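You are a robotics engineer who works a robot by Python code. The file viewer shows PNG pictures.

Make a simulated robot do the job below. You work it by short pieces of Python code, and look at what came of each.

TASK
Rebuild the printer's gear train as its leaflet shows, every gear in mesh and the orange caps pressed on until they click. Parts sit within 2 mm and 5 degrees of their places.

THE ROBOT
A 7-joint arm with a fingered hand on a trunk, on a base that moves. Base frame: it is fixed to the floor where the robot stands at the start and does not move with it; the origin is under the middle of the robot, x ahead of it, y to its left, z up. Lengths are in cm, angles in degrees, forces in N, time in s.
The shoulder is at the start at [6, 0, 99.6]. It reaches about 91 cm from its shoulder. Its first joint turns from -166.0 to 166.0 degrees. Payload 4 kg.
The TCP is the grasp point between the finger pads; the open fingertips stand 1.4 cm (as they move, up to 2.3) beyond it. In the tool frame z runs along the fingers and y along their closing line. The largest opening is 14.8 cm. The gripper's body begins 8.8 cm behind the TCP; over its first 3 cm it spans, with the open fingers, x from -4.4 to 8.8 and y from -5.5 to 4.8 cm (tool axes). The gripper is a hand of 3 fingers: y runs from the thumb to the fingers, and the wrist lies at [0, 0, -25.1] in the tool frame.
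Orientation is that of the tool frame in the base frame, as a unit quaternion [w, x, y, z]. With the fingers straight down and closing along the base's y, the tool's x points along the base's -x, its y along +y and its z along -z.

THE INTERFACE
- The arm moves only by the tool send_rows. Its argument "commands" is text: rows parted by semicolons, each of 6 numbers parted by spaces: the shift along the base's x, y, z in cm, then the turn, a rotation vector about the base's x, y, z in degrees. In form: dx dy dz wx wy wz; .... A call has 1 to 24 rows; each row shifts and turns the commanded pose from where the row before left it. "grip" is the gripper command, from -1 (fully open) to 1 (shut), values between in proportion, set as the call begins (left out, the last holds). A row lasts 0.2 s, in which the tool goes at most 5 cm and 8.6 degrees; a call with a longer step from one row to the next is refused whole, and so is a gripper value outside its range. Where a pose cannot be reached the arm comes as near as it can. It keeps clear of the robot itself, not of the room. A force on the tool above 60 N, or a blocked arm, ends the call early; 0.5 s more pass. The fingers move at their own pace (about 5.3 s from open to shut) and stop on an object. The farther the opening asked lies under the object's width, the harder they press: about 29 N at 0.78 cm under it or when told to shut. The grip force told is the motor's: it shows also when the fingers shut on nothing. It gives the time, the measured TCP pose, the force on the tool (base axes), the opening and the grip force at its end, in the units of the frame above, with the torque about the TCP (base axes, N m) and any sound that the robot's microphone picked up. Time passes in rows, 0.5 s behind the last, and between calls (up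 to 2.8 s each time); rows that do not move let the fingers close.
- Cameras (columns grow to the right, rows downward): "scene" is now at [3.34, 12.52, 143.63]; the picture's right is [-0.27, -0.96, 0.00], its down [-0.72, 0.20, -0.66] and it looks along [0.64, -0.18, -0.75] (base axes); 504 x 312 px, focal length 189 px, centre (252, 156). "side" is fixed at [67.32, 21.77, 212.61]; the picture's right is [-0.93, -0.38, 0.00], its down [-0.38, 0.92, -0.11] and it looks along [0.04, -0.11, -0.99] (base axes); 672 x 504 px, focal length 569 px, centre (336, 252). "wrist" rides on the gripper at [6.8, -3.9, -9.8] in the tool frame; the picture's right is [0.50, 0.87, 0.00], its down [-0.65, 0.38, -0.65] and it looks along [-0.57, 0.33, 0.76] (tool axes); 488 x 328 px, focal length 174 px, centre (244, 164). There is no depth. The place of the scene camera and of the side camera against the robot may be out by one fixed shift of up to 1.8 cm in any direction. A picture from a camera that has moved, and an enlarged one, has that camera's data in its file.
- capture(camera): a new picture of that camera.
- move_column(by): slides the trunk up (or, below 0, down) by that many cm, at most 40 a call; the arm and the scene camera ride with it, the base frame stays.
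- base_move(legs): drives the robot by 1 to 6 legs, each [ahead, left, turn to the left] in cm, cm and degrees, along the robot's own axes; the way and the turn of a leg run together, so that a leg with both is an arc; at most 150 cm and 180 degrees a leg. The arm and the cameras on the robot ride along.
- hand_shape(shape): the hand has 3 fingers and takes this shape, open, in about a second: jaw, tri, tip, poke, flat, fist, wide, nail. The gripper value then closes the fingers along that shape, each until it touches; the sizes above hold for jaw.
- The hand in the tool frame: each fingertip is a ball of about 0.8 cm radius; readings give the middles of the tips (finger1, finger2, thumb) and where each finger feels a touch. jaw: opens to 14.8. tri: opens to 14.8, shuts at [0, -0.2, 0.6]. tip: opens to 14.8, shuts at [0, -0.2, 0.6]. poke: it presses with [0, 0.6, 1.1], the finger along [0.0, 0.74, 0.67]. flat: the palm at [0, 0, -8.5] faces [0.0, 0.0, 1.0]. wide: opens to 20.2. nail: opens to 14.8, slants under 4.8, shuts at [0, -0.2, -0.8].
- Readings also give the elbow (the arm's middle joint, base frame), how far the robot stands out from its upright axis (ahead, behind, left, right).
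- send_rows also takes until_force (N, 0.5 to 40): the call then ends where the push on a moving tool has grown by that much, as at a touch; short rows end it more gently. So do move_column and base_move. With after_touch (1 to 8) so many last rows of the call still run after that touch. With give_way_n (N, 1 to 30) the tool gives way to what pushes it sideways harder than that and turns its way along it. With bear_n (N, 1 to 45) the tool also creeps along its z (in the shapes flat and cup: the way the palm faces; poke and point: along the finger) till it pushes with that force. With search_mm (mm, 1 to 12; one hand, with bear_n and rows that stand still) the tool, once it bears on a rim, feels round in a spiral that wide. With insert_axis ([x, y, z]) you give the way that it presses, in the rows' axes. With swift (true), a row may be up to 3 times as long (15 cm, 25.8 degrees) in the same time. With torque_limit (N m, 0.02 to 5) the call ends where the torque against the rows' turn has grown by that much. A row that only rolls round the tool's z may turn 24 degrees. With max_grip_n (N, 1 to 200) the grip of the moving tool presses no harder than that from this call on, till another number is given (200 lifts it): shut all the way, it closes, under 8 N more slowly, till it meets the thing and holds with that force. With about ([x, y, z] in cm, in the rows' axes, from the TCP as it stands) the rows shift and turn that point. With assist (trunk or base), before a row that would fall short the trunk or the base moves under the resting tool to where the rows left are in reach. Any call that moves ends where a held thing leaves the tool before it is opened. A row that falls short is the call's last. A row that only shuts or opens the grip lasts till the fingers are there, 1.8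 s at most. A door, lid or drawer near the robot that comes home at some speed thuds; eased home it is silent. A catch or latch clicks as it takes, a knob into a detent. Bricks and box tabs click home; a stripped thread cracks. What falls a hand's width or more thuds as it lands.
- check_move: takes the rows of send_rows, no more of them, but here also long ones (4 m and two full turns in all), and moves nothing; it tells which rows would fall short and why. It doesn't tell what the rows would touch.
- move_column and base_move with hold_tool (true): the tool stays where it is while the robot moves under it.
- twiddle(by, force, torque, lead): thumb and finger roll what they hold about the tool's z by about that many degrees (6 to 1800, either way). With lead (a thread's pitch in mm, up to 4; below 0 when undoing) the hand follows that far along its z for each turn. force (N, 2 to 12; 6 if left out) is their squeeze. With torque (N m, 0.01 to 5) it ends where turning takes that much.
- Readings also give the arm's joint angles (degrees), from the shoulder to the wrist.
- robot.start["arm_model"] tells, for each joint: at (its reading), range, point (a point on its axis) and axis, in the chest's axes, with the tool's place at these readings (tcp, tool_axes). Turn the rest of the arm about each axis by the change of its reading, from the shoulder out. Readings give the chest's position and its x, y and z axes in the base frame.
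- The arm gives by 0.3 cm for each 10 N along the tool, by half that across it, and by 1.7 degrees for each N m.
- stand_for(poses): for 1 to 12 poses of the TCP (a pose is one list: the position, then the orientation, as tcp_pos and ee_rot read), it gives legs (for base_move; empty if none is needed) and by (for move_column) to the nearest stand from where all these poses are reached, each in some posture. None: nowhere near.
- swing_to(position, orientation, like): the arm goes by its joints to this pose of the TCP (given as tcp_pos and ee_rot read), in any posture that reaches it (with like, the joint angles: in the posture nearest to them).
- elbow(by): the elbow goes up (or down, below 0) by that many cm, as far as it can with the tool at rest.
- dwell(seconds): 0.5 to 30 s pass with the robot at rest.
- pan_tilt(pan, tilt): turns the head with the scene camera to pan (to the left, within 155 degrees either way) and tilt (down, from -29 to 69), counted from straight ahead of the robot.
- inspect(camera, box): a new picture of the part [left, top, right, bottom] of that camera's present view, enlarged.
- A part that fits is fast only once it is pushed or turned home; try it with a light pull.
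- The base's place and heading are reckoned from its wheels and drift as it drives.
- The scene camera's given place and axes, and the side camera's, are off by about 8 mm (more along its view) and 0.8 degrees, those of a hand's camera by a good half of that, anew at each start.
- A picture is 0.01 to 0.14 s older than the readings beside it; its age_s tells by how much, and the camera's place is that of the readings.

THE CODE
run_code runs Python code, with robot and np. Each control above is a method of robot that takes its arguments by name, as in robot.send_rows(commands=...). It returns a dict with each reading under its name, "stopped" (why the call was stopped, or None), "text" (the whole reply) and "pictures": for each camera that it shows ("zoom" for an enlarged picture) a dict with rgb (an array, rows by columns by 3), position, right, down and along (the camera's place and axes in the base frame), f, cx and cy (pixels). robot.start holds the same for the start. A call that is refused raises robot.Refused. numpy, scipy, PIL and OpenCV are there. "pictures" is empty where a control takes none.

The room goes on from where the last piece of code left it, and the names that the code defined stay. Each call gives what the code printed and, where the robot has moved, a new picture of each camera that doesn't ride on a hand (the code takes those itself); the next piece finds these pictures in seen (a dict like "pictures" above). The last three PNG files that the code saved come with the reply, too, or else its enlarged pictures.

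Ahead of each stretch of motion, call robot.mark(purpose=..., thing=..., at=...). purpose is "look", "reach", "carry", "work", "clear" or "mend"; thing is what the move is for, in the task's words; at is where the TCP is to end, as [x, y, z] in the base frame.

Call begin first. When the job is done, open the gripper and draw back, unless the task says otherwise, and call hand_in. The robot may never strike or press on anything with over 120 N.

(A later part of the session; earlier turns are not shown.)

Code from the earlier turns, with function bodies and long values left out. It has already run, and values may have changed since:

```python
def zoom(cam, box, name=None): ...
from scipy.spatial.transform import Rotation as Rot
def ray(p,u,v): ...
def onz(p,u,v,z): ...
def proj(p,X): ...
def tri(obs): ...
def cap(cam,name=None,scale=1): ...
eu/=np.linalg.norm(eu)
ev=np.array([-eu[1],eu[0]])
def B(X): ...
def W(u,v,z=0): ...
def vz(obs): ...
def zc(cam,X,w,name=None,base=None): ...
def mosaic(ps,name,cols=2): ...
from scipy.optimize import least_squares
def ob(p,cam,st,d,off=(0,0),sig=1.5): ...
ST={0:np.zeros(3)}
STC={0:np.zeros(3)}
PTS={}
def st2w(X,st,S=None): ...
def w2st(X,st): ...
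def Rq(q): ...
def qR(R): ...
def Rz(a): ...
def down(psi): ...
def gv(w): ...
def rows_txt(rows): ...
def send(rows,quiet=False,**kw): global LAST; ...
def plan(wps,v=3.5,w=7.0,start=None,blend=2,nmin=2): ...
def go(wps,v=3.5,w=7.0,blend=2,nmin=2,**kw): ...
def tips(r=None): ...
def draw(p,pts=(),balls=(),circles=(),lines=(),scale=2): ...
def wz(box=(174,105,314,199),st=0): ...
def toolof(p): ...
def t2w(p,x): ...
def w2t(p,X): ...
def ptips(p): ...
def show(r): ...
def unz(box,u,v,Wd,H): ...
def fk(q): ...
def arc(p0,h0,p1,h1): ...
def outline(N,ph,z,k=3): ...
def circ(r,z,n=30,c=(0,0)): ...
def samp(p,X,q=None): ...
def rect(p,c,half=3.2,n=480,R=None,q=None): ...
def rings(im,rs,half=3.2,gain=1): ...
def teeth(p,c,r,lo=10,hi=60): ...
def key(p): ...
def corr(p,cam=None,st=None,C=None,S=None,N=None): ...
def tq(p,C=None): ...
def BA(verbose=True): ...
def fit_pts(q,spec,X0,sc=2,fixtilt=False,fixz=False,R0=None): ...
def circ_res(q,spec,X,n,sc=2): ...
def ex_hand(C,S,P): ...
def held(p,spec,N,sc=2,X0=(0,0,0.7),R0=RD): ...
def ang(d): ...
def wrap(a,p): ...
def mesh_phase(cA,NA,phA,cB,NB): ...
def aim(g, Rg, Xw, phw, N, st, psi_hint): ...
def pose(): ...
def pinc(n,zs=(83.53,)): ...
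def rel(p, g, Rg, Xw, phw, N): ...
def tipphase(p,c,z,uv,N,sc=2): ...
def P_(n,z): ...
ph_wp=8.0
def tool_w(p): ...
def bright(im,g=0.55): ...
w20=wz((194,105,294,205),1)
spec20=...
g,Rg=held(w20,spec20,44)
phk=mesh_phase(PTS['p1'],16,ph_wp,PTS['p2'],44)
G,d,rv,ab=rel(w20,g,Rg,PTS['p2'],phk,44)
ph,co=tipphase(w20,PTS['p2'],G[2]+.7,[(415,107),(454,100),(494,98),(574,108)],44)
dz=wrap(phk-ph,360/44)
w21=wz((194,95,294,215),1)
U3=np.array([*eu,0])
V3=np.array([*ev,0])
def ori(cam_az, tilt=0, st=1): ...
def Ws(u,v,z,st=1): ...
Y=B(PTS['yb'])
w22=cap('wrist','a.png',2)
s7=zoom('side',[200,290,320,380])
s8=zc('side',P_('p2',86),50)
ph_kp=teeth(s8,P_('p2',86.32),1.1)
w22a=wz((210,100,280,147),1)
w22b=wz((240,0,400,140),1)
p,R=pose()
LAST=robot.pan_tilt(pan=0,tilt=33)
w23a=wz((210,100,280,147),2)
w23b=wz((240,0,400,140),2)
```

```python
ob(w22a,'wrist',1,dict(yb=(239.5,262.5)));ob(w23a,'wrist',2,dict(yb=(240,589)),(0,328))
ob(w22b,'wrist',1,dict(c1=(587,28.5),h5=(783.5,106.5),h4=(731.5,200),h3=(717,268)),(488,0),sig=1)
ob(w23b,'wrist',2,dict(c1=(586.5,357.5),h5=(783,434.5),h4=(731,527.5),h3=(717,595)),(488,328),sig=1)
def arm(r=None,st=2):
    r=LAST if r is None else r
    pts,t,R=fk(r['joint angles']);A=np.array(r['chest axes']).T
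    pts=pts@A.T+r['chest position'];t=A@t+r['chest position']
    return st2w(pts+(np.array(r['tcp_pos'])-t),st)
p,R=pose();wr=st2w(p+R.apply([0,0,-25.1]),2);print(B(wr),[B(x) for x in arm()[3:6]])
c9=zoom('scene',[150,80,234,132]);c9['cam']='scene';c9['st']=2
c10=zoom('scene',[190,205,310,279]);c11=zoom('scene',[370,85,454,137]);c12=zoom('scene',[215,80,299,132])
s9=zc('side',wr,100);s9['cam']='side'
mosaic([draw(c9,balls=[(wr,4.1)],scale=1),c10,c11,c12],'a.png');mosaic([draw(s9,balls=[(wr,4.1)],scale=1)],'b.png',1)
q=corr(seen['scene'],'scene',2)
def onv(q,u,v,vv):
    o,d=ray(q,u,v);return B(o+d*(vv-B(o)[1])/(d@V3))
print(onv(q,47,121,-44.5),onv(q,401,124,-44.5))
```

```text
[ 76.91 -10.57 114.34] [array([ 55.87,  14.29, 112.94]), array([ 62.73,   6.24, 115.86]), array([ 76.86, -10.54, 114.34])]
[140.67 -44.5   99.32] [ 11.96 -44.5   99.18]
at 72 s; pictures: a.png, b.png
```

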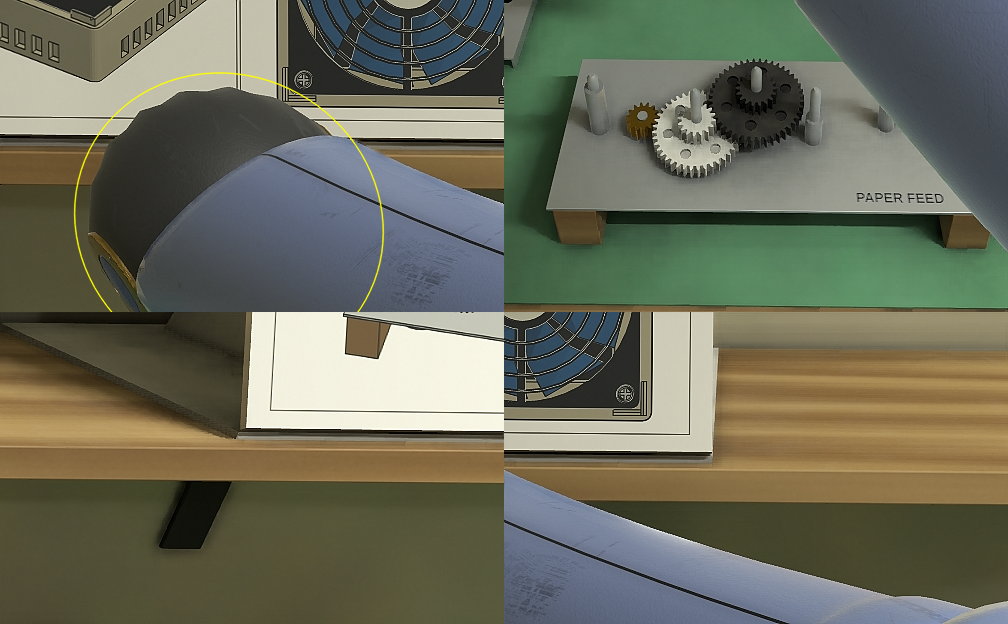

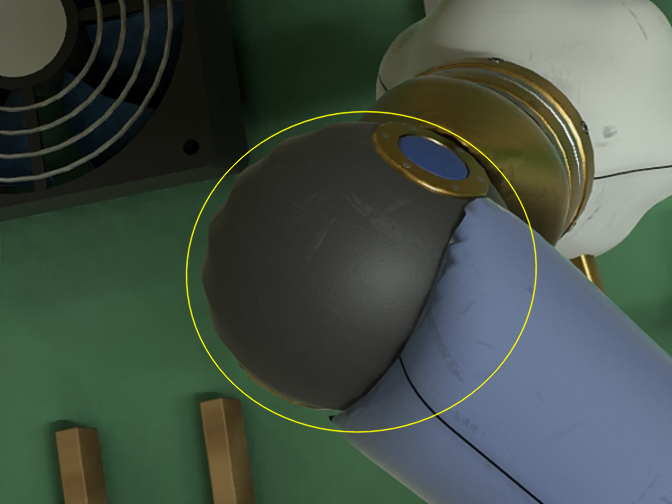

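```python
ob(c10,'scene',2,dict(c1=(582,59.5),c2=(547,208),m=(641.5,115.5),p0=(591.5,75.5),p1=(695,90.5),p2=(757.5,68.5),p3=(817.5,88.5)),(504,0))
ob(c11,'scene',2,dict(lf2=(246,428.5)),(0,312));ob(c12,'scene',2,dict(lf1=(710.5,452.5)),(504,312))
BA()
print(onv(corr(c12),300,502-312,-24.3),onv(corr(c11),100,480-312,-24.3),onv(corr(c9),30,183,-24.3),B(corr(c9)['position']))
def ik(P,R,q0=None,ch=None):
    r=LAST;A=np.array(r['chest axes']).T;c=np.array(r['chest position']) if ch is None else ch;q0=np.array(r['joint angles'] if q0 is None else q0,float)
    def res(q):
        pts,t,Rm=fk(q);return np.concatenate([A@t+c-P,(Rot.from_matrix(A@Rm)*R.inv()).as_rotvec(degrees=True),[0.02*(q[2]-q0[2])]])
    so=least_squares(res,q0);pts=fk(so.x)[0]@A.T+c;return so.x,pts,np.abs(so.fun[:6]).max()
def clear(pts,st=2,zs=110.2):
    a,b=st2w(pts[5],st),st2w(pts[4],st);u=(b-a)/np.linalg.norm(b-a);out=[]
    for s_,rad in [(0,3.7)]+[(k,3.4+0.03*k) for k in range(2,19,2)]+[(k,4.6) for k in range(20,33,3)]:
        x=B(a+u*s_);dv=x[1]+24.2;dz=zs-x[2];out.append((np.hypot(max(dv,0),max(dz,0)))-rad)
    return np.round([out[0],min(out[1:])],2)
Y=B(PTS['yb'])
wpsY=[(Ws(Y[0],-25,86,2),ori(90,20,2)),(Ws(Y[0],Y[1]+0.0,82.4,2),ori(90,17,2)),(Ws(Y[0],Y[1],81.4,2),ori(90,10,2)),(Ws(Y[0],Y[1],81.0,2),ori(90,5,2)),(Ws(Y[0],Y[1],80.6,2),ori(90,2,2))]
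for P,R in wpsY:
    q,pts,e=ik(P,R);print(q,round(e,3),B(st2w(pts[5],2)),B(st2w(pts[3],2)),clear(pts))
```

```text
rms 0.32622211108304067 {'side': array([-0.25,  0.45,  0.21,  0.44, -0.29,  0.25]), 'scene': array([ 0.31,  0.61, -0.3 ,  0.31,  0.29, -0.31]), 'wrist': array([-0.06, -0.17, -0.2 , -0.05, -0.05,  0.09])} {0: array([0., 0., 0.]), 1: array([-0.46, -0.45, -1.32]), 2: array([-0.51, -0.4 , -1.3 ])}
[ 63.09 -24.3  110.47] [ 33.55 -24.3  110.41] [ 89.72 -24.3  110.52] [ 66.22  20.05 126.2 ]
[-46.78  13.12 -13.3   87.58  -9.15  63.29 -22.59] 0.0 [ 77.09 -16.42 109.56] [ 59.01  10.55 111.77] [4.11 5.97]
[-40.59  23.72 -13.3   78.26  -3.25  63.71 -29.66] 0.0 [ 77.09 -23.12 106.37] [ 61.8    5.47 109.18] [0.28 0.98]
[-38.01  28.7  -13.3   71.11   1.91  71.9  -33.46] 0.0 [ 77.09 -26.1  106.09] [ 62.73   3.07 107.62] [0.41 0.34]
[-36.15  32.61 -13.3   65.     5.08  78.58 -35.44] 0.0 [ 77.09 -28.26 105.97] [ 63.32   1.22 106.24] [0.53 0.19]
[-35.05  35.14 -13.3   61.36   6.84  82.44 -36.36] 0.0 [ 77.09 -29.57 105.65] [ 63.64   0.06 105.28] [0.85 0.37]
at 72 s; pictures: none, as the robot has not moved
```

```python
def sim(rows,st=2,ch=None):
    p,R=pose();q=None;out=[]
    for r in rows:
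        p=p+r[:3];R=Rot.from_rotvec(r[3:],degrees=True)*R;q,pts,e=ik(p,R,q,ch);out.append([*clear(pts,st),e])
    out=np.array(out);print('min clearance',out[:,:2].min(0),'ik err',out[:,2].max(),'q',q)
    return out[:,:2].min()
robot.mark(purpose='reach',thing='yellow gear',at=list(Ws(Y[0],Y[1],80.6,2)))
rows=plan([(Ws(Y[0],Y[1]+0.6,82.8,2),ori(90,25,2))],v=2.0)
assert sim(rows)>1
send(rows)
w24=wz(st=2);X=PTS['yb'];print(B(tool_w(w24)[0]),[B(x) for x in arm()[3:6]])
mosaic([draw(w24,circles=[(X,0.315),(X,.8),(X-[0,0,.9],2.6)])],'a.png',1)
zoom('scene',[160,90,260,152],'b.png')
```

```text
min clearance [3.11 4.34] ik err 3.957981637946995e-11 q [-44.15  18.06 -13.3   88.02 -11.25  53.55 -22.51]
t: 74.6
tcp_pos: [121.99, 18.07, 82.85]
ee_rot: [0.211, 0.659, 0.72, -0.047]
contact_force: [-0.3, 0.4, 0.5]
torque: [-0.03, -0.02, 0.01]
grip_width: 3.21
finger_force: 0.1
shape: nail
fingertips: [[2.16, 1.23, -0.8], [-2.13, 1.19, -0.8], [0.02, -2.45, -0.77]]
joint angles: [-45.6, 18.1, -15.2, 87.9, -10.5, 53.7, -23.0]
elbow: [86.49, 39.91, 110.71]
robot x, y, heading: [69.8, 47.81, -54.5]
[ 77.1  -29.9   82.64] [array([ 60.65,   8.38, 110.62]), array([ 66.39,  -0.93, 111.39]), array([ 77.02, -19.29, 105.57])]
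at 75 s; pictures: scene, side, a.png, b.png
```

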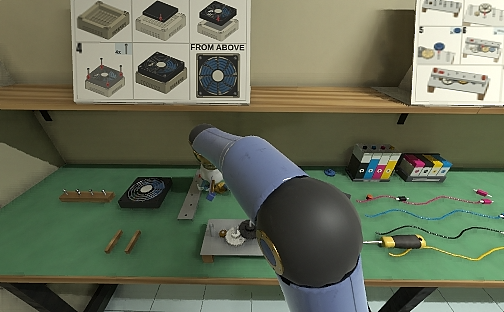

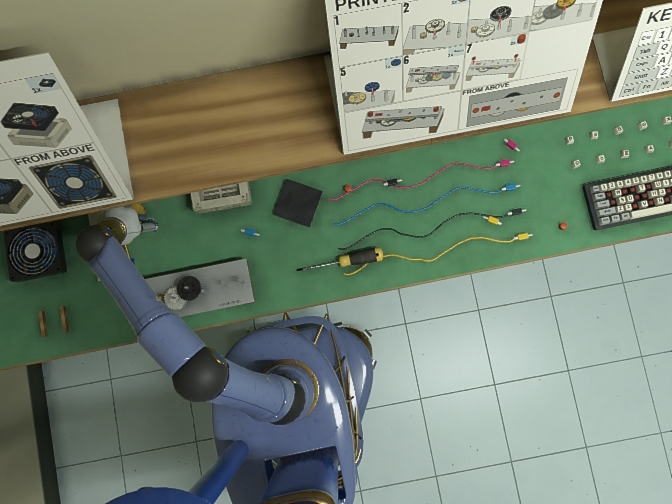

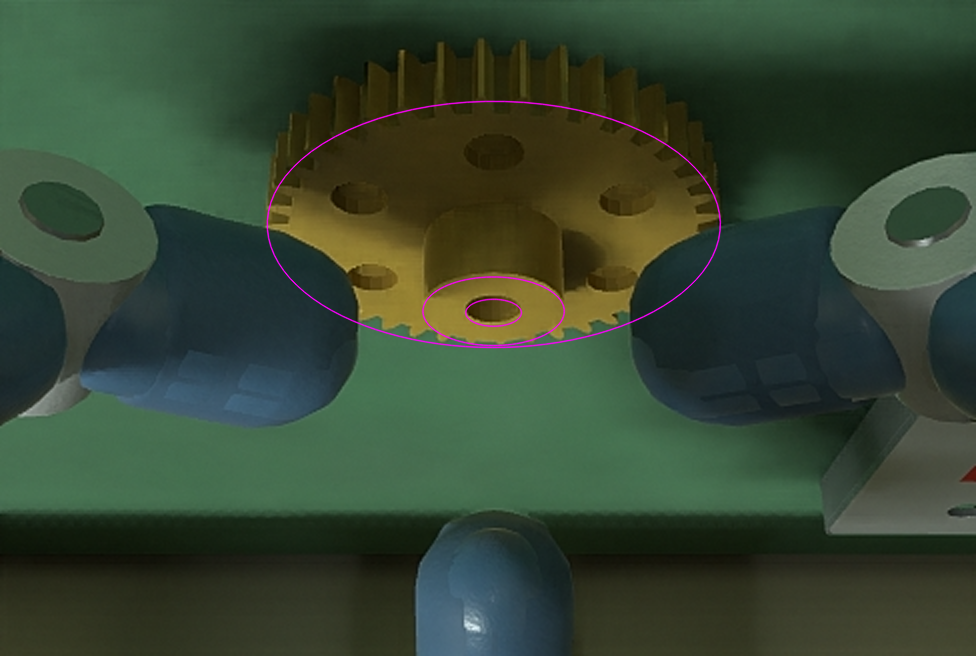

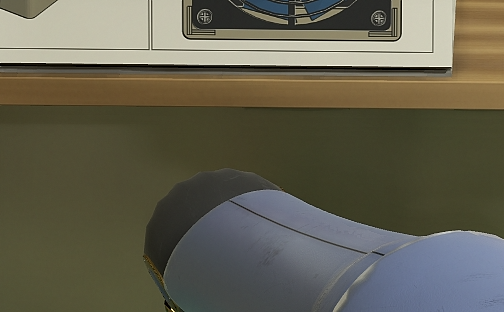

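```python
ob(w24,'wrist',2,dict(yb=(493/2,309/2)),sig=1.0)
w24b=wz((280,130,350,190),2)
BA(False);Y=B(PTS['yb'])
off=pose()[0]-w2st(tool_w(w24)[0],2);print(Y,off)
rows=plan([(Ws(Y[0],Y[1]-0.1,81.4,2)+off/2,ori(90,22,2)),(Ws(Y[0],Y[1],81.05,2)+off/2,ori(90,11,2)),(Ws(Y[0],Y[1],80.85,2)+off/2,ori(90,1,2))],v=0.7,w=3,blend=0.5)
assert sim(rows)>0.05
send(rows,until_force=4,grip=gv(2.8))
w25=wz(st=2);X=PTS['yb'];print(B(tool_w(w25)[0]),[B(x) for x in arm()[3:6]])
mosaic([draw(w25,circles=[(X,0.315),(X,.8),(X-[0,0,.9],2.6)])],'a.png',1)
zoom('scene',[160,90,260,152],'b.png')
```

```text
[ 77.08 -30.45  81.48] [-0.07 -0.03  0.08]
min clearance [0.53 0.11] ik err 3.582704015387764e-10 q [-35.62  36.09 -15.2   59.48   8.52  84.52 -37.23]
t: 77.3
tcp_pos: [122.28, 17.69, 80.92]
ee_rot: [0.008, 0.674, 0.739, 0.001]
contact_force: [0.7, -0.4, 0.4]
torque: [0.01, -0.02, -0.05]
grip_width: 2.77
finger_force: 0.1
shape: nail
fingertips: [[1.88, 1.1, -0.83], [-1.86, 1.2, -0.76], [0.07, -2.2, -0.78]]
joint angles: [-32.6, 35.5, -9.6, 59.5, 5.4, 84.5, -35.6]
elbow: [93.85, 34.14, 105.19]
robot x, y, heading: [69.8, 47.81, -54.5]
[ 77.05 -30.47  80.88] [array([ 63.06,  -0.55, 104.95]), array([ 67.78, -10.05, 107.75]), array([ 76.89, -29.99, 105.99])]
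at 77 s; pictures: scene, side, a.png, b.png
```

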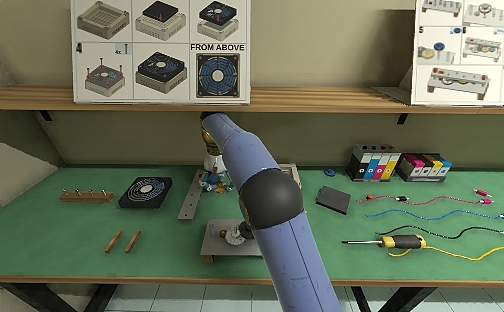

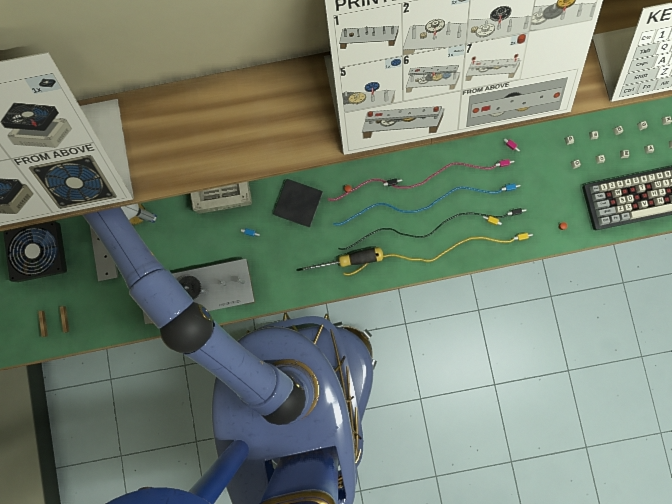

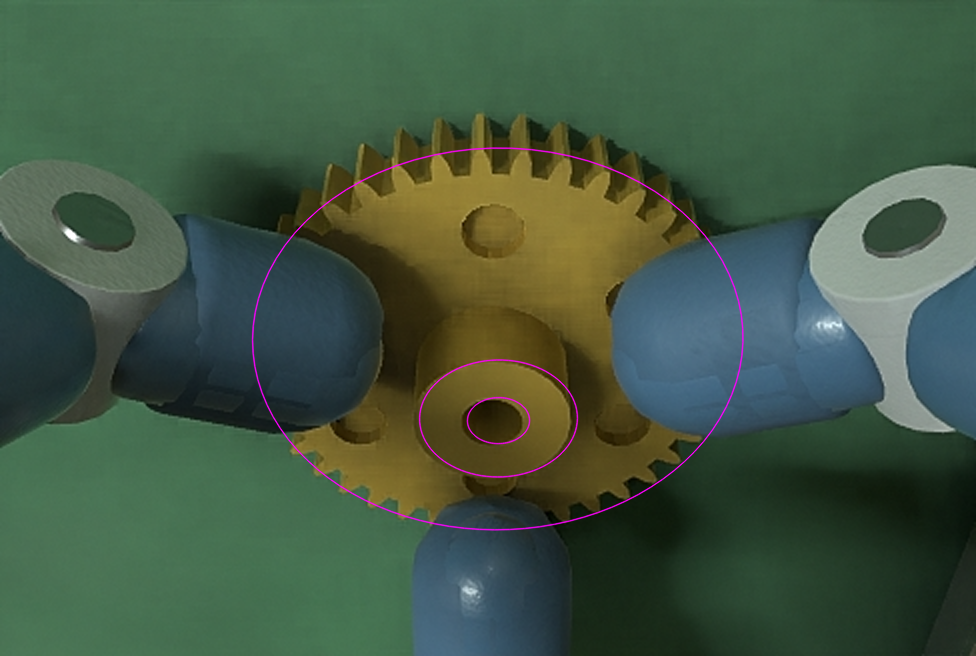

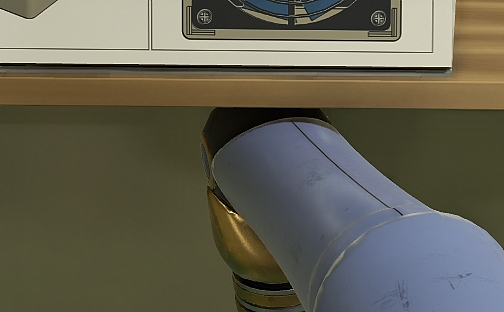

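```python
send([[0,0,-0.12,0,0,0]]*6,until_force=3)
if LAST['stopped']:
    send([[0]*6]*5,grip=1,max_grip_n=5,bear_n=4)
w26=wz((194,105,294,195),2)
mosaic([bright(draw(w26),0.8)],'a.png',1)
```

```text
t: 78.7
tcp_pos: [122.38, 17.72, 80.61]
ee_rot: [0.008, 0.673, 0.739, 0.0]
contact_force: [0.5, 0.6, 0.9]
torque: [-0.03, -0.01, 0.01]
grip_width: 2.89
finger_force: 0.1
shape: nail
fingertips: [[1.88, 1.1, -0.83], [-1.86, 1.2, -0.76], [0.02, -2.12, -0.91]]
touch: [[1.79, 0.75, -0.14], -, [-0.08, -2.14, -0.11]]
joint angles: [-32.6, 35.5, -9.6, 59.9, 5.4, 84.1, -35.6]
elbow: [93.85, 34.14, 105.19]
robot x, y, heading: [69.8, 47.81, -54.5]
stopped in row 4: the force on the tool changed by as much as was asked; the commanded pose now lies on the row's line, as far along as the tool got
t: 80.7
tcp_pos: [122.46, 17.77, 80.53]
ee_rot: [0.008, 0.674, 0.739, 0.0]
contact_force: [1.1, 0.2, 3.4]
mean force: [0.63, -0.24, 2.73]
torque: [0.05, 0.03, -0.02]
grip_width: 1.39
finger_force: 4.9
shape: nail
fingertips: [[1.14, 0.74, -0.84], [-1.2, 0.79, -0.82], [-0.06, -1.4, -0.89]]
touch: [[0.82, 0.37, -0.64], [-0.66, 0.36, -0.72], [-0.09, -0.99, -0.77]]
joint angles: [-32.6, 35.5, -9.6, 60.1, 5.4, 83.8, -35.6]
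elbow: [93.85, 34.14, 105.19]
robot x, y, heading: [69.8, 47.81, -54.5]
at 81 s; pictures: scene, side, a.png
```

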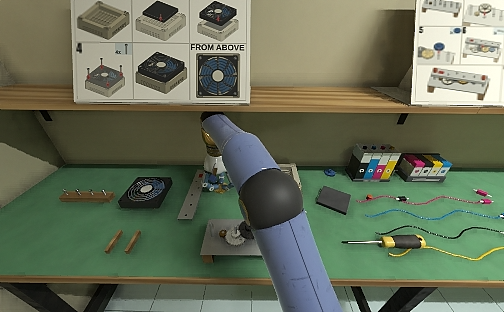

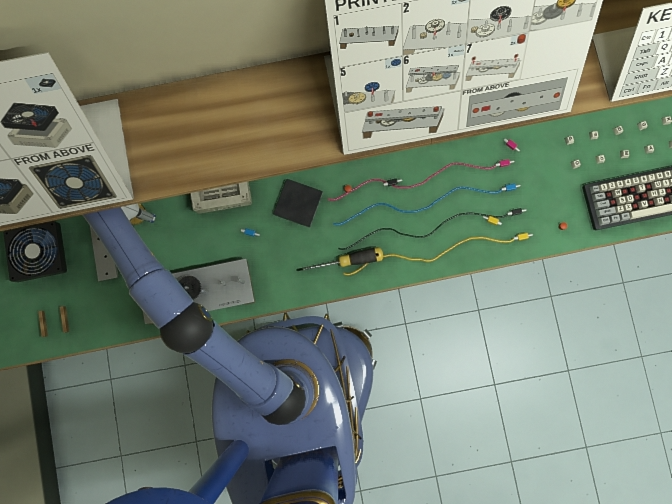

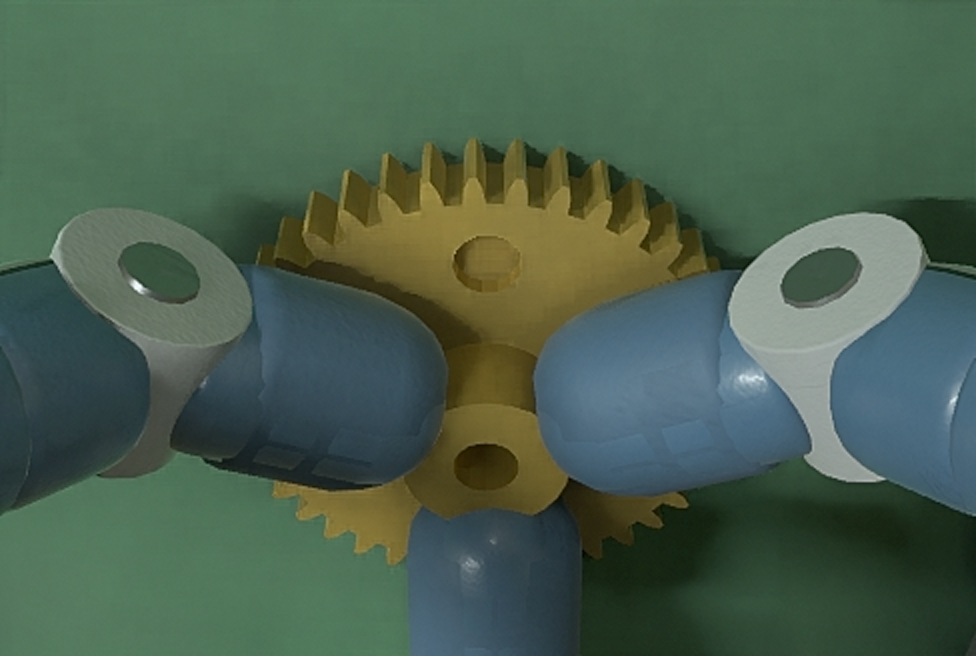

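```python
spec26=[(0,1.6,[(486,466.5)]),(1.69,0.7,[(488,263.5)]),(2.6,0.7,[(274,499),(299,520),(327,538),(357,553),(391,565),(599,558),(632,545),(662,527),(688,505),(471,178),(518,179),(426,182),(562,188)]),(2.6,0,[(473,137),(517,139),(560,146),(601,159),(639,179),(671,203),(429,141),(386,152),(346,169),(312,190)])]
g,Rg=held(w26,spec26,40)
phy=mesh_phase(PTS['p2'],18,14.28,PTS['p3'],40)
P,Rt=aim(g,Rg,PTS['p3']+[0,0,1.9],phy,40,2,ori(85,0,2));dz=(Rt*ori(85,0,2).inv()).as_rotvec(degrees=True)[2];print(P,dz)
robot.mark(purpose='carry',thing='yellow gear',at=[P[0],P[1],86.2])
p,R=pose()
rows=[[0,0,0.3,0,0,0]]+plan([(Ws(77,-28.5,81.0,2),ori(90,8,2)),(Ws(76.5,-25,82.0,2),ori(90,13,2)),(Ws(72,-19,90.6,2),ori(88,9,2)),(P+[0,0,0.0],ori(85+dz,0,2))],v=2.4,w=4,blend=1.0,start=(p+[0,0,0.2],R))
print(np.round(rows[:6],2));sim(rows)
send(rows)
w27=wz((184,85,304,195),2);print(tool_w(w27)[0])
mosaic([bright(draw(w27,circles=[(P_('p3',83.53),0.5),(P_('p3',85.5),0.5)],pts=[PTS[n] for n in ('p0','p1','p2','p4','p5')]),0.8)],'a.png',1)
w27a=wz((60,60,210,190),2);w27b=wz((280,60,440,190),2)
mosaic([draw(x,pts=[PTS[n] for n in ('p0','p1','p2','p4','p5','m','c2','c3')],scale=1) for x in (w27a,w27b)],'b.png')
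```

```text
held [-0.03 -0.1   0.61  0.56  0.73] rms 0.009464001869773074 coh 0.9824346357106938
[98.44 27.59 90.63] 1.2991170822002294
[[ 0.    0.    0.3   0.    0.    0.  ]
 [-0.28  0.34  0.08 -1.33 -0.88 -0.04]
 [-0.72  0.86  0.2  -3.32 -2.19 -0.09]
 [-1.24  1.36  0.47 -2.91 -1.99 -0.03]
 [-1.56  1.45  0.87 -2.35 -1.66 -0.04]
 [-1.5   0.6   1.69  0.73  0.42 -0.41]]
min clearance [0.56 0.14] ik err 7.324479497475572e-11 q [-34.68 -11.04  -9.6  103.33  -1.83  87.56 -30.75]
t: 84.3
tcp_pos: [98.48, 27.53, 90.57]
ee_rot: [0.002, 0.697, 0.717, 0.001]
contact_force: [0.1, -0.2, 0.0]
torque: [0.01, 0.03, 0.0]
grip_width: 1.37
finger_force: 4.6
shape: nail
fingertips: [[1.14, 0.74, -0.84], [-1.24, 0.51, -0.85], [-0.04, -1.53, -0.9]]
touch: [[0.74, 0.28, -0.86], [-0.69, 0.32, -0.92], [-0.06, -0.94, -1.02]]
joint angles: [-38.2, -11.4, -12.7, 103.4, -2.4, 87.5, -30.4]
elbow: [69.66, 43.36, 113.25]
robot x, y, heading: [69.8, 47.81, -54.5]
[97.91 27.17 90.53]
at 84 s; pictures: scene, side, a.png, b.png
```

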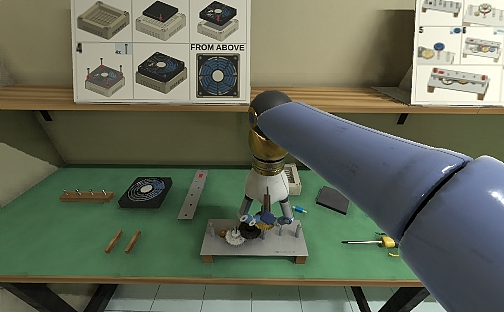

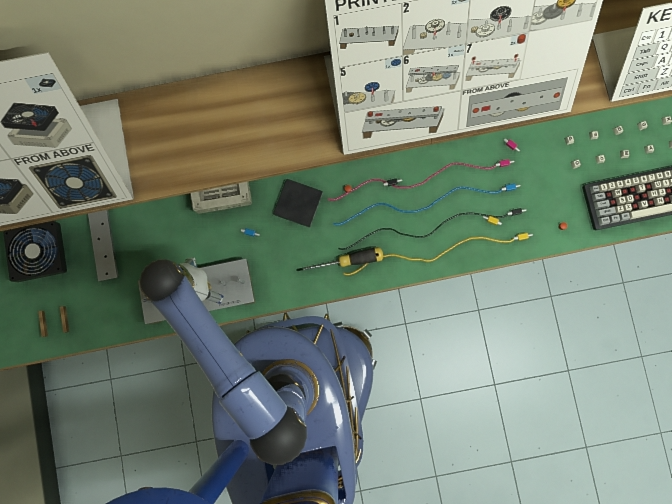

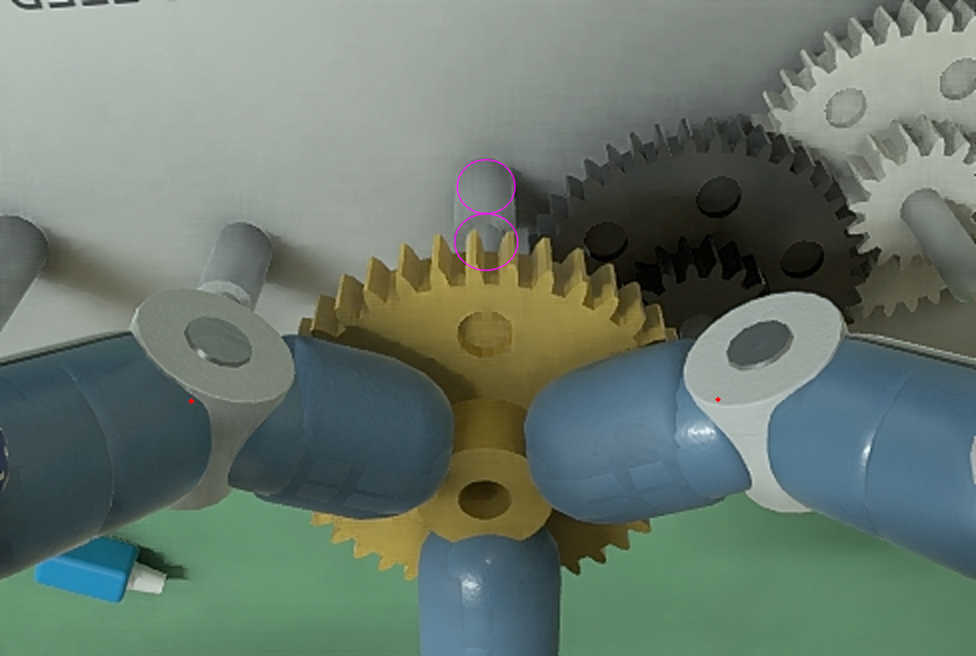

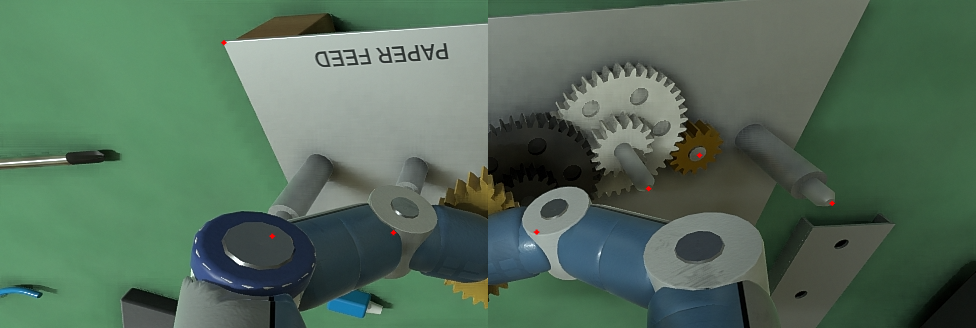

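```python
ob(w27a,'wrist',2,dict(c3=(224,42.5)),sig=1);ob(w27b,'wrist',2,dict(m=(697.5,154.5),p0=(829,202.5)),(488,0),sig=1)
BA(False)
spec27=[(0,1.6,[(484,499.5)]),(1.69,0.7,[(485.5,334)]),(2.6,0.7,[(311,526),(331,543),(354,558),(379,570),(407,579),(578,574),(604,564),(628,550),(650,531)]),(2.6,0,[(474,231),(510,232),(545,237),(578,248),(609,264),(637,284),(438,234),(403,243),(371,257),(343,274)])]
g,Rg=held(w27,spec27,40)
phy=mesh_phase(PTS['p2'],18,14.28,PTS['p3'],40)
G,d,rv,ab=rel(w27,g,Rg,PTS['p3'],phy,40);print(G,d,rv)
assert np.abs(d[:2]).max()<0.3 and np.abs(rv).max()<3
send([[d[0]/3,d[1]/3,-0.5,rv[0]/6,rv[1]/6,rv[2]/3]]*3+[[0,0,-0.25,0,0,0]]*7,until_force=4)
w28=wz((194,105,314,205),2);print(tool_w(w28)[0])
mosaic([bright(draw(w28,pts=[PTS[n] for n in ('p1','p2','p3','p4')]),0.7)],'a.png',1)
```

```text
held [-0.03 -0.12  0.64  0.53  0.75] rms 0.010473986073840758 coh 0.9816434697176468
[97.8  27.18 89.94] [-0.03  0.03 -1.82] [-0.69 -0.38 -0.12]
t: 86.6
tcp_pos: [98.38, 27.56, 87.42]
ee_rot: [0.002, 0.699, 0.715, -0.003]
contact_force: [-0.4, 0.2, -0.8]
torque: [0.0, 0.01, 0.01]
grip_width: 1.37
finger_force: 5.5
shape: nail
fingertips: [[1.14, 0.74, -0.84], [-1.24, 0.51, -0.85], [-0.04, -1.53, -0.9]]
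touch: [[0.8, 0.28, -0.88], [-0.73, 0.27, -0.8], [-0.08, -0.89, -0.81]]
joint angles: [-37.9, -11.6, -12.2, 109.3, -2.8, 81.9, -29.6]
elbow: [69.57, 42.99, 113.29]
robot x, y, heading: [69.8, 47.81, -54.5]
[97.91 27.4  87.41]
at 87 s; pictures: scene, side, a.png
```

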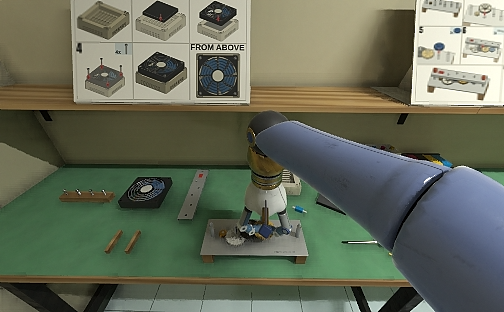

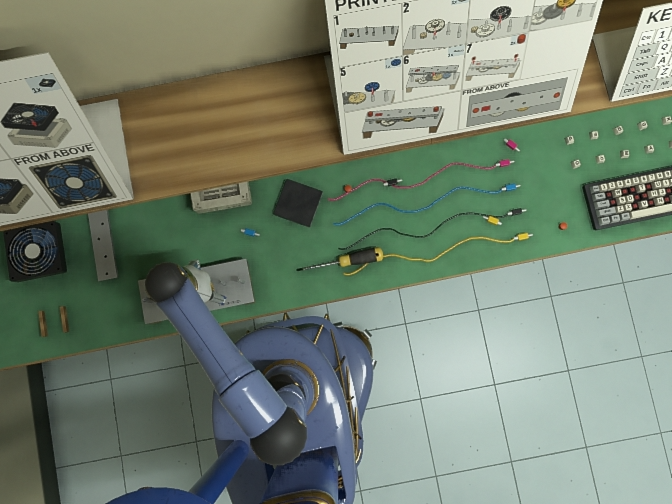

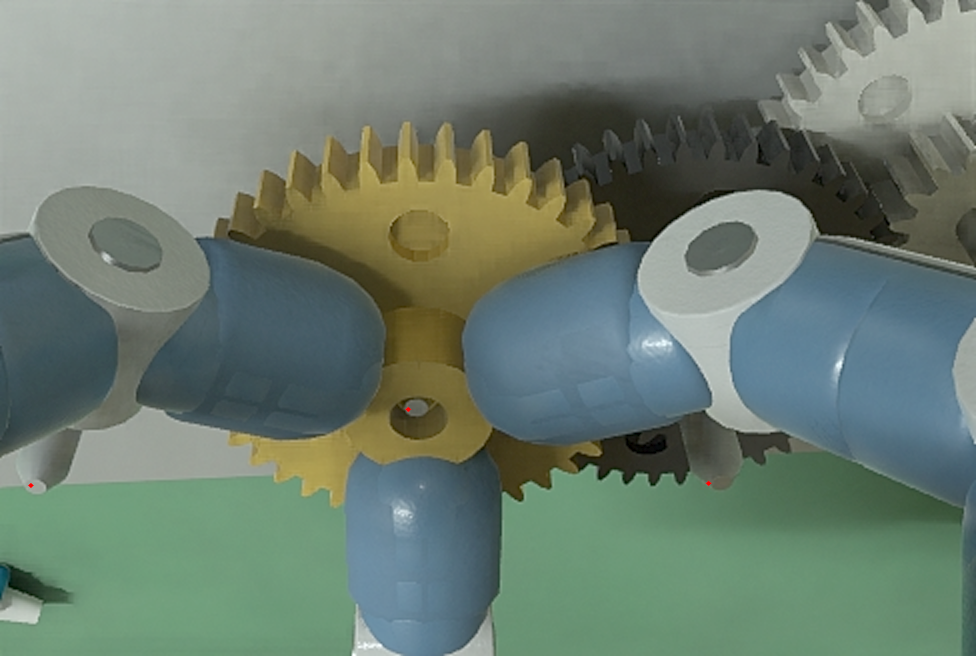

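```python
ob(w28,'wrist',2,dict(p4=(37.5/2,487/2),p3=(416/2,408/2),p2=(720/2,483/2)),sig=1.0)
BA(False)
ph,co=tipphase(w28,PTS['p3'],tool_w(w28)[0][2]-0.62,[(367,126),(407,121),(447,123),(486,130),(523,142)],40);dz=wrap(phy-ph,9);print(ph,co,dz)
assert abs(dz)<2
send([[0,0,-0.3,0,0,dz*0.7]]+[[0,0,-0.15,0,0,0]]*10,until_force=4)
w29=wz((194,105,314,215),2);print(tool_w(w29)[0])
mosaic([bright(draw(w29,pts=[PTS[n] for n in ('p1','p2','p3','p4')],circles=[(P_('p3',86.2),2.6),(P_('p3',87.1),.8)]),0.7)],'a.png',1)
```

```text
-3.7264073503597985 0.9387681884651893 0.3244751826482357
t: 89.0
tcp_pos: [98.34, 27.68, 86.33]
ee_rot: [0.002, 0.699, 0.715, -0.003]
contact_force: [0.1, -0.4, 1.2]
torque: [-0.02, -0.04, -0.02]
grip_width: 1.37
finger_force: 4.6
shape: nail
fingertips: [[1.18, 0.61, -0.82], [-1.24, 0.51, -0.85], [-0.04, -1.53, -0.9]]
touch: [[0.73, 0.31, -0.81], [-0.79, 0.26, -0.7], [-0.06, -0.86, -0.83]]
joint angles: [-37.8, -11.6, -12.2, 111.3, -2.8, 79.9, -29.6]
elbow: [69.57, 42.99, 113.29]
robot x, y, heading: [69.8, 47.81, -54.5]
stopped in row 9: the force on the tool changed by as much as was asked; the commanded pose now lies on the row's line, as far along as the tool got
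[97.87 27.25 86.13]
at 89 s; pictures: scene, side, a.png
```

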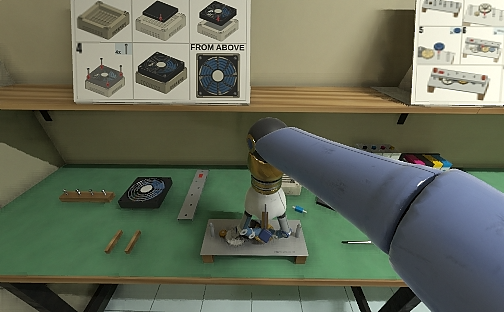

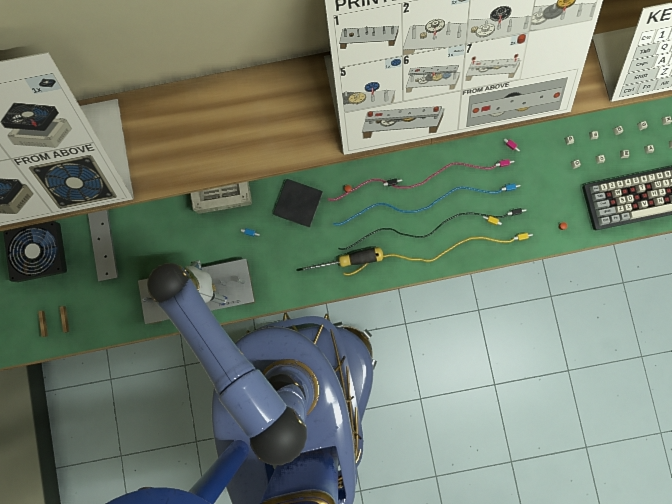

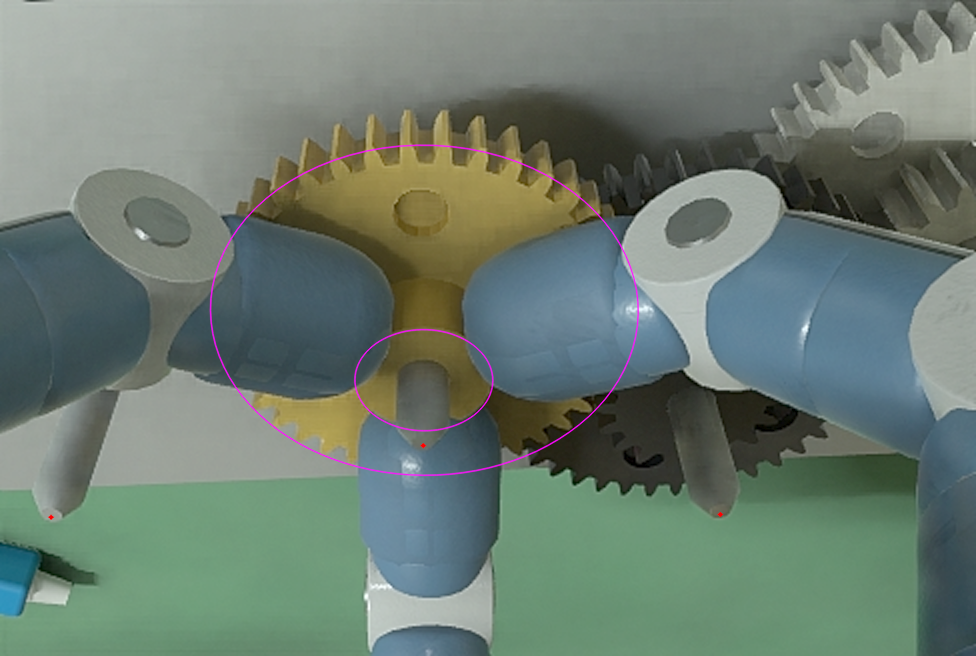

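```python
print('wall',B(onz(corr(w24),120,553/2,79.9)))
q=tq(w22);o,dd=ray(q,246/2,313/2);print('knuckle',o+dd*(0.95-o[0])/dd[0]);o,dd=ray(q,189/2,325/2);print('knuckle outer',o+dd*(0.95-o[0])/dd[0])
p,R=pose()
robot.mark(purpose='clear',thing='yellow gear',at=[p[0],p[1],91])
send([[0]*6]*2,grip=gv(3.0),quiet=True); print(LAST['grip_width'],LAST.get('touch'))
Bl=B(PTS['bb']);print(Bl)
robot.mark(purpose='reach',thing='blue gear',at=list(Ws(Bl[0],Bl[1],80.6,2)))
rows=plan([([p[0],p[1],91.8],None),(Ws(48,-15,91.5,2),ori(58,14,2)),(Ws(37,-27,84.3,2),ori(33,29,2)),(Ws(Bl[0],Bl[1]+1.0,82.6,2),ori(30,30,2))],v=2.6,w=6,blend=1.2)
assert sim(rows)>0.6
print(len(rows));send(rows)
w30=wz(st=2);X=PTS['bb'];print(B(tool_w(w30)[0]),[B(x) for x in arm()[3:6]])
mosaic([bright(draw(w30,circles=[(X,0.315),(X,.8),(X-[0,0,.9],2.1)]),0.8)],'a.png',1)
cap('wrist','b.png',2)
s10=zc('side',P_('p3',86),50);s10['cam']='side';ph_y=teeth(s10,P_('p3',86.22),2.5);print(ph_y)
mosaic([draw(s10,lines=[P_('p3',0)+outline(40,np.radians(ph_y[1]),86.22)[:200]],scale=2)],'c.png',1)
```

```text
wall [ 71.34 -44.53  79.9 ]
knuckle [ 0.95 -6.12 -4.48]
knuckle outer [ 0.95 -6.69 -5.18]
3.17 None
[ 35.13 -39.54  81.5 ]
min clearance [1.83 1.56] ik err 2.407148258498637e-09 q [ 11.13  21.43 -12.2   85.23  20.47  47.04 -31.66]
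22
t: 95.6
tcp_pos: [92.85, -13.0, 82.65]
ee_rot: [0.247, 0.92, 0.294, 0.076]
contact_force: [-0.4, 0.3, 0.0]
torque: [0.0, 0.0, 0.0]
grip_width: 2.88
finger_force: 0.1
shape: nail
fingertips: [[2.01, 1.08, -0.78], [-2.01, 1.1, -0.74], [-0.01, -2.36, -0.79]]
joint angles: [-8.4, 25.2, -39.8, 84.9, 36.3, 51.5, -42.1]
elbow: [83.25, 29.16, 109.15]
robot x, y, heading: [69.8, 47.82, -54.5]
[ 35.19 -38.76  82.75] [array([ 51.71,   1.68, 108.89]), array([ 46.72,  -8.05, 109.75]), array([ 35.27, -26.03, 104.36])]
(np.int64(40), np.float64(6.361619438325837))
at 96 s; pictures: scene, side, a.png, b.png, c.png
```

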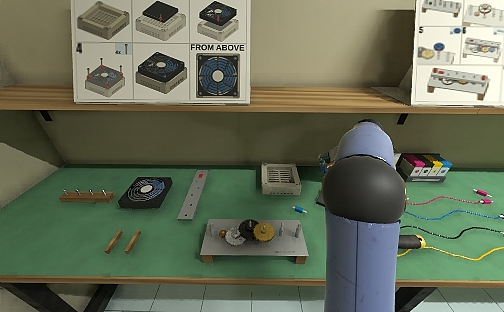

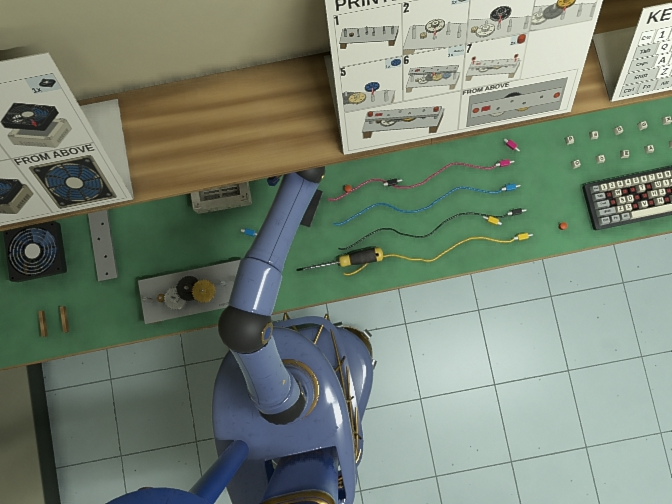

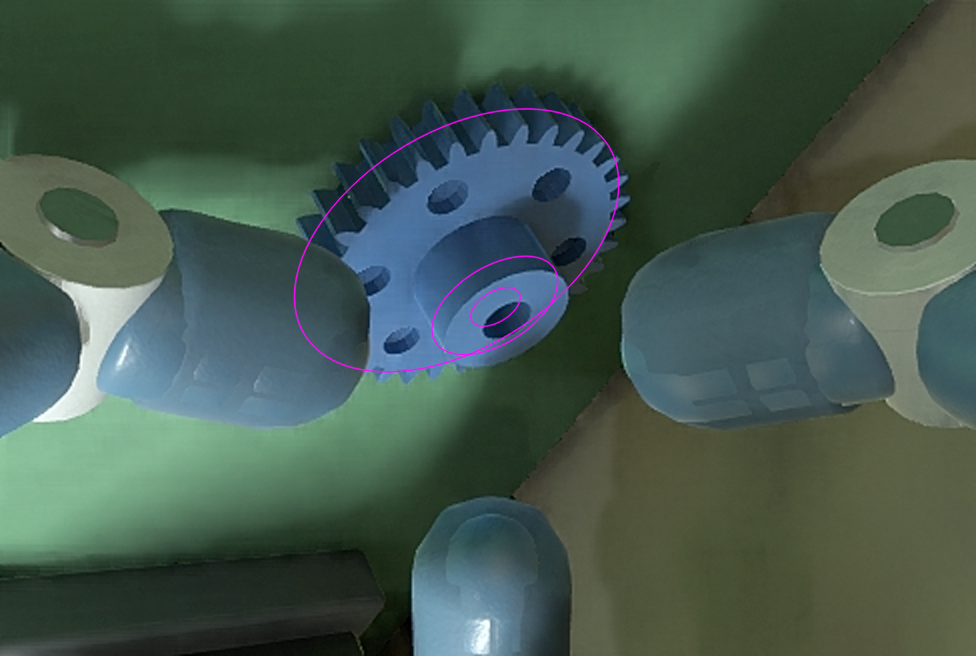

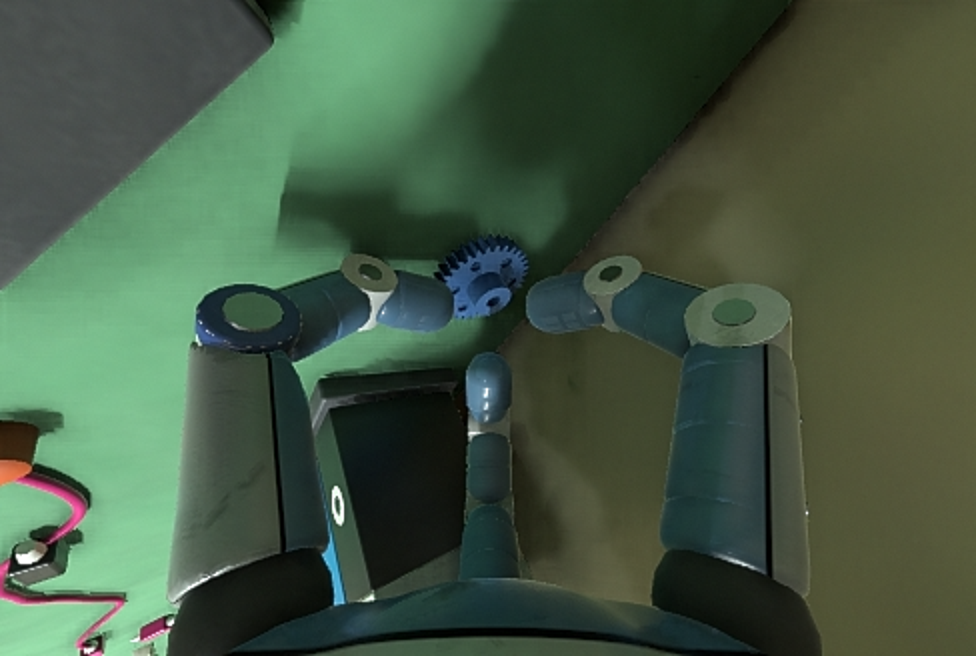

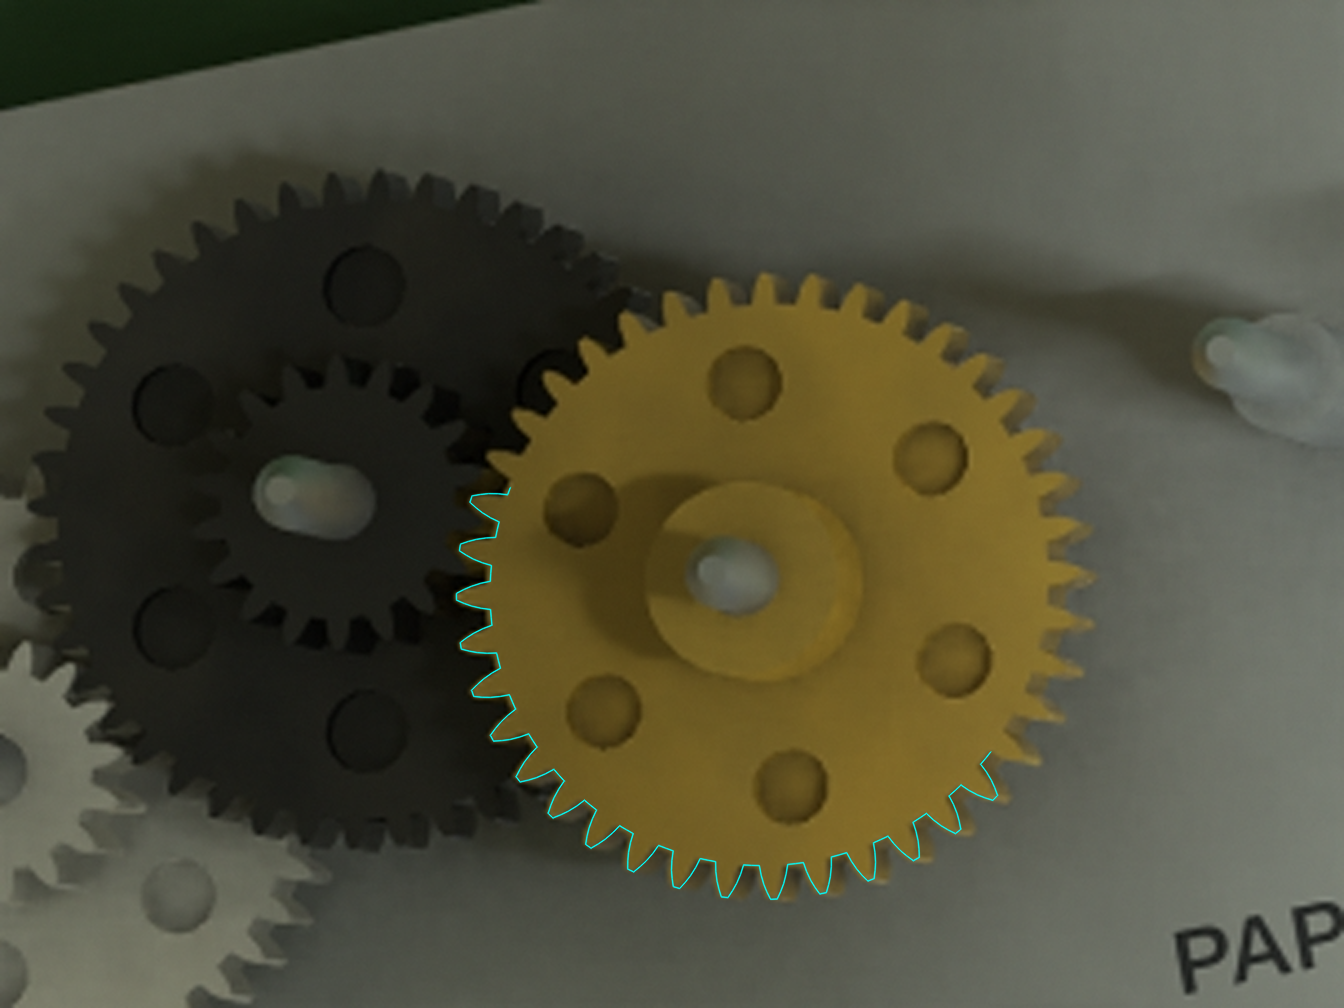

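```python
w30f=cap('wrist');w30f['cam']='wrist';w30f['st']=2
ob(w30,'wrist',2,dict(bb=(506/2,320/2)),sig=1.0)
BA();Bl=B(PTS['bb']);q=corr(w30f)
print(Bl,'wall',B(onz(q,792/2,0,79.9)),B(onz(q,590/2,241/2,79.9)),B(onz(corr(w30),514/2,497/2,79.9)),'tank base',B(onz(q,317/2,377/2,79.9)),B(onz(q,455/2,368/2,79.9)),'tank body',B(onz(q,330/2,408/2,80.9)))
print([np.linalg.norm((onz(corr(w30),u/2,v/2,80.6)-PTS['bb'])[:2]).round(2) for u,v in ((458,142),(492,130),(525,125),(555,126),(583,131),(604,142),(619,157),(627,175),(447,197),(552,185),(401,340))],[round(ang(onz(corr(w30),u/2,v/2,80.6)-PTS['bb']),1) for u,v in ((458,142),(492,130),(525,125),(555,126),(583,131),(604,142),(619,157),(627,175))])
off=pose()[0]-w2st(tool_w(w30)[0],2);print(off)
rows=plan([(Ws(Bl[0],Bl[1]-0.1,81.75,2)+off,ori(30,25,2)),(Ws(Bl[0],Bl[1],81.2,2)+off,ori(30,12,2)),(Ws(Bl[0],Bl[1],80.88,2)+off,ori(30,2,2))],v=0.7,w=3,blend=0.5)
sim(rows);print(robot.check_move(commands=rows_txt(rows))['text'])
qq,pts,e=ik(Ws(Bl[0],Bl[1],80.6,2),ori(30,2,2));print([B(st2w(x,2)) for x in pts])
```

```text
rms 0.32558820217669154 {'side': array([-0.38,  0.46,  0.07,  0.45, -0.24,  0.25]), 'scene': array([ 0.28,  0.64, -0.35,  0.35,  0.32, -0.34]), 'wrist': array([-0.07, -0.18, -0.2 , -0.06, -0.07,  0.09])} {0: array([0., 0., 0.]), 1: array([-0.37, -0.42, -1.33]), 2: array([-0.42, -0.37, -1.33])}
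[ 35.18 -39.62  81.52] wall [ 47.77 -44.79  79.9 ] [ 38.08 -44.86  79.9 ] [ 29.37 -44.82  79.9 ] tank base [ 28.3  -34.75  79.9 ] [ 28.03 -42.47  79.9 ] tank body [ 27.15 -35.37  80.9 ]
[np.float64(2.06), np.float64(2.08), np.float64(2.07), np.float64(2.07), np.float64(2.1), np.float64(2.11), np.float64(2.13), np.float64(2.13), np.float64(1.32), np.float64(1.36), np.float64(1.37)] [np.float64(71.6), np.float64(60.6), np.float64(49.5), np.float64(38.3), np.float64(26.6), np.float64(15.3), np.float64(4.3), np.float64(-6.2)]
[-0.04  0.04  0.03]
min clearance [0.52 0.2 ] ik err 5.528374202867781e-09 q [  4.29  52.66 -39.8   34.74  31.85  96.83 -25.65]
every row is in reach
fingertips at the last pose, as now bent (base frame): [[95.4, -13.6, 81.8], [92.2, -15.9, 81.8], [91.9, -12.0, 81.7]]
[array([51.55, 18.72, 63.64]), array([51.55, 18.72, 79.83]), array([51.  , 10.71, 85.95]), array([47.28, -9.52, 98.01]), array([ 44.69, -19.15, 102.57]), array([ 35.19, -38.75, 105.65]), array([ 35.18, -38.99,  98.66])]
at 96 s; pictures: scene, side
```

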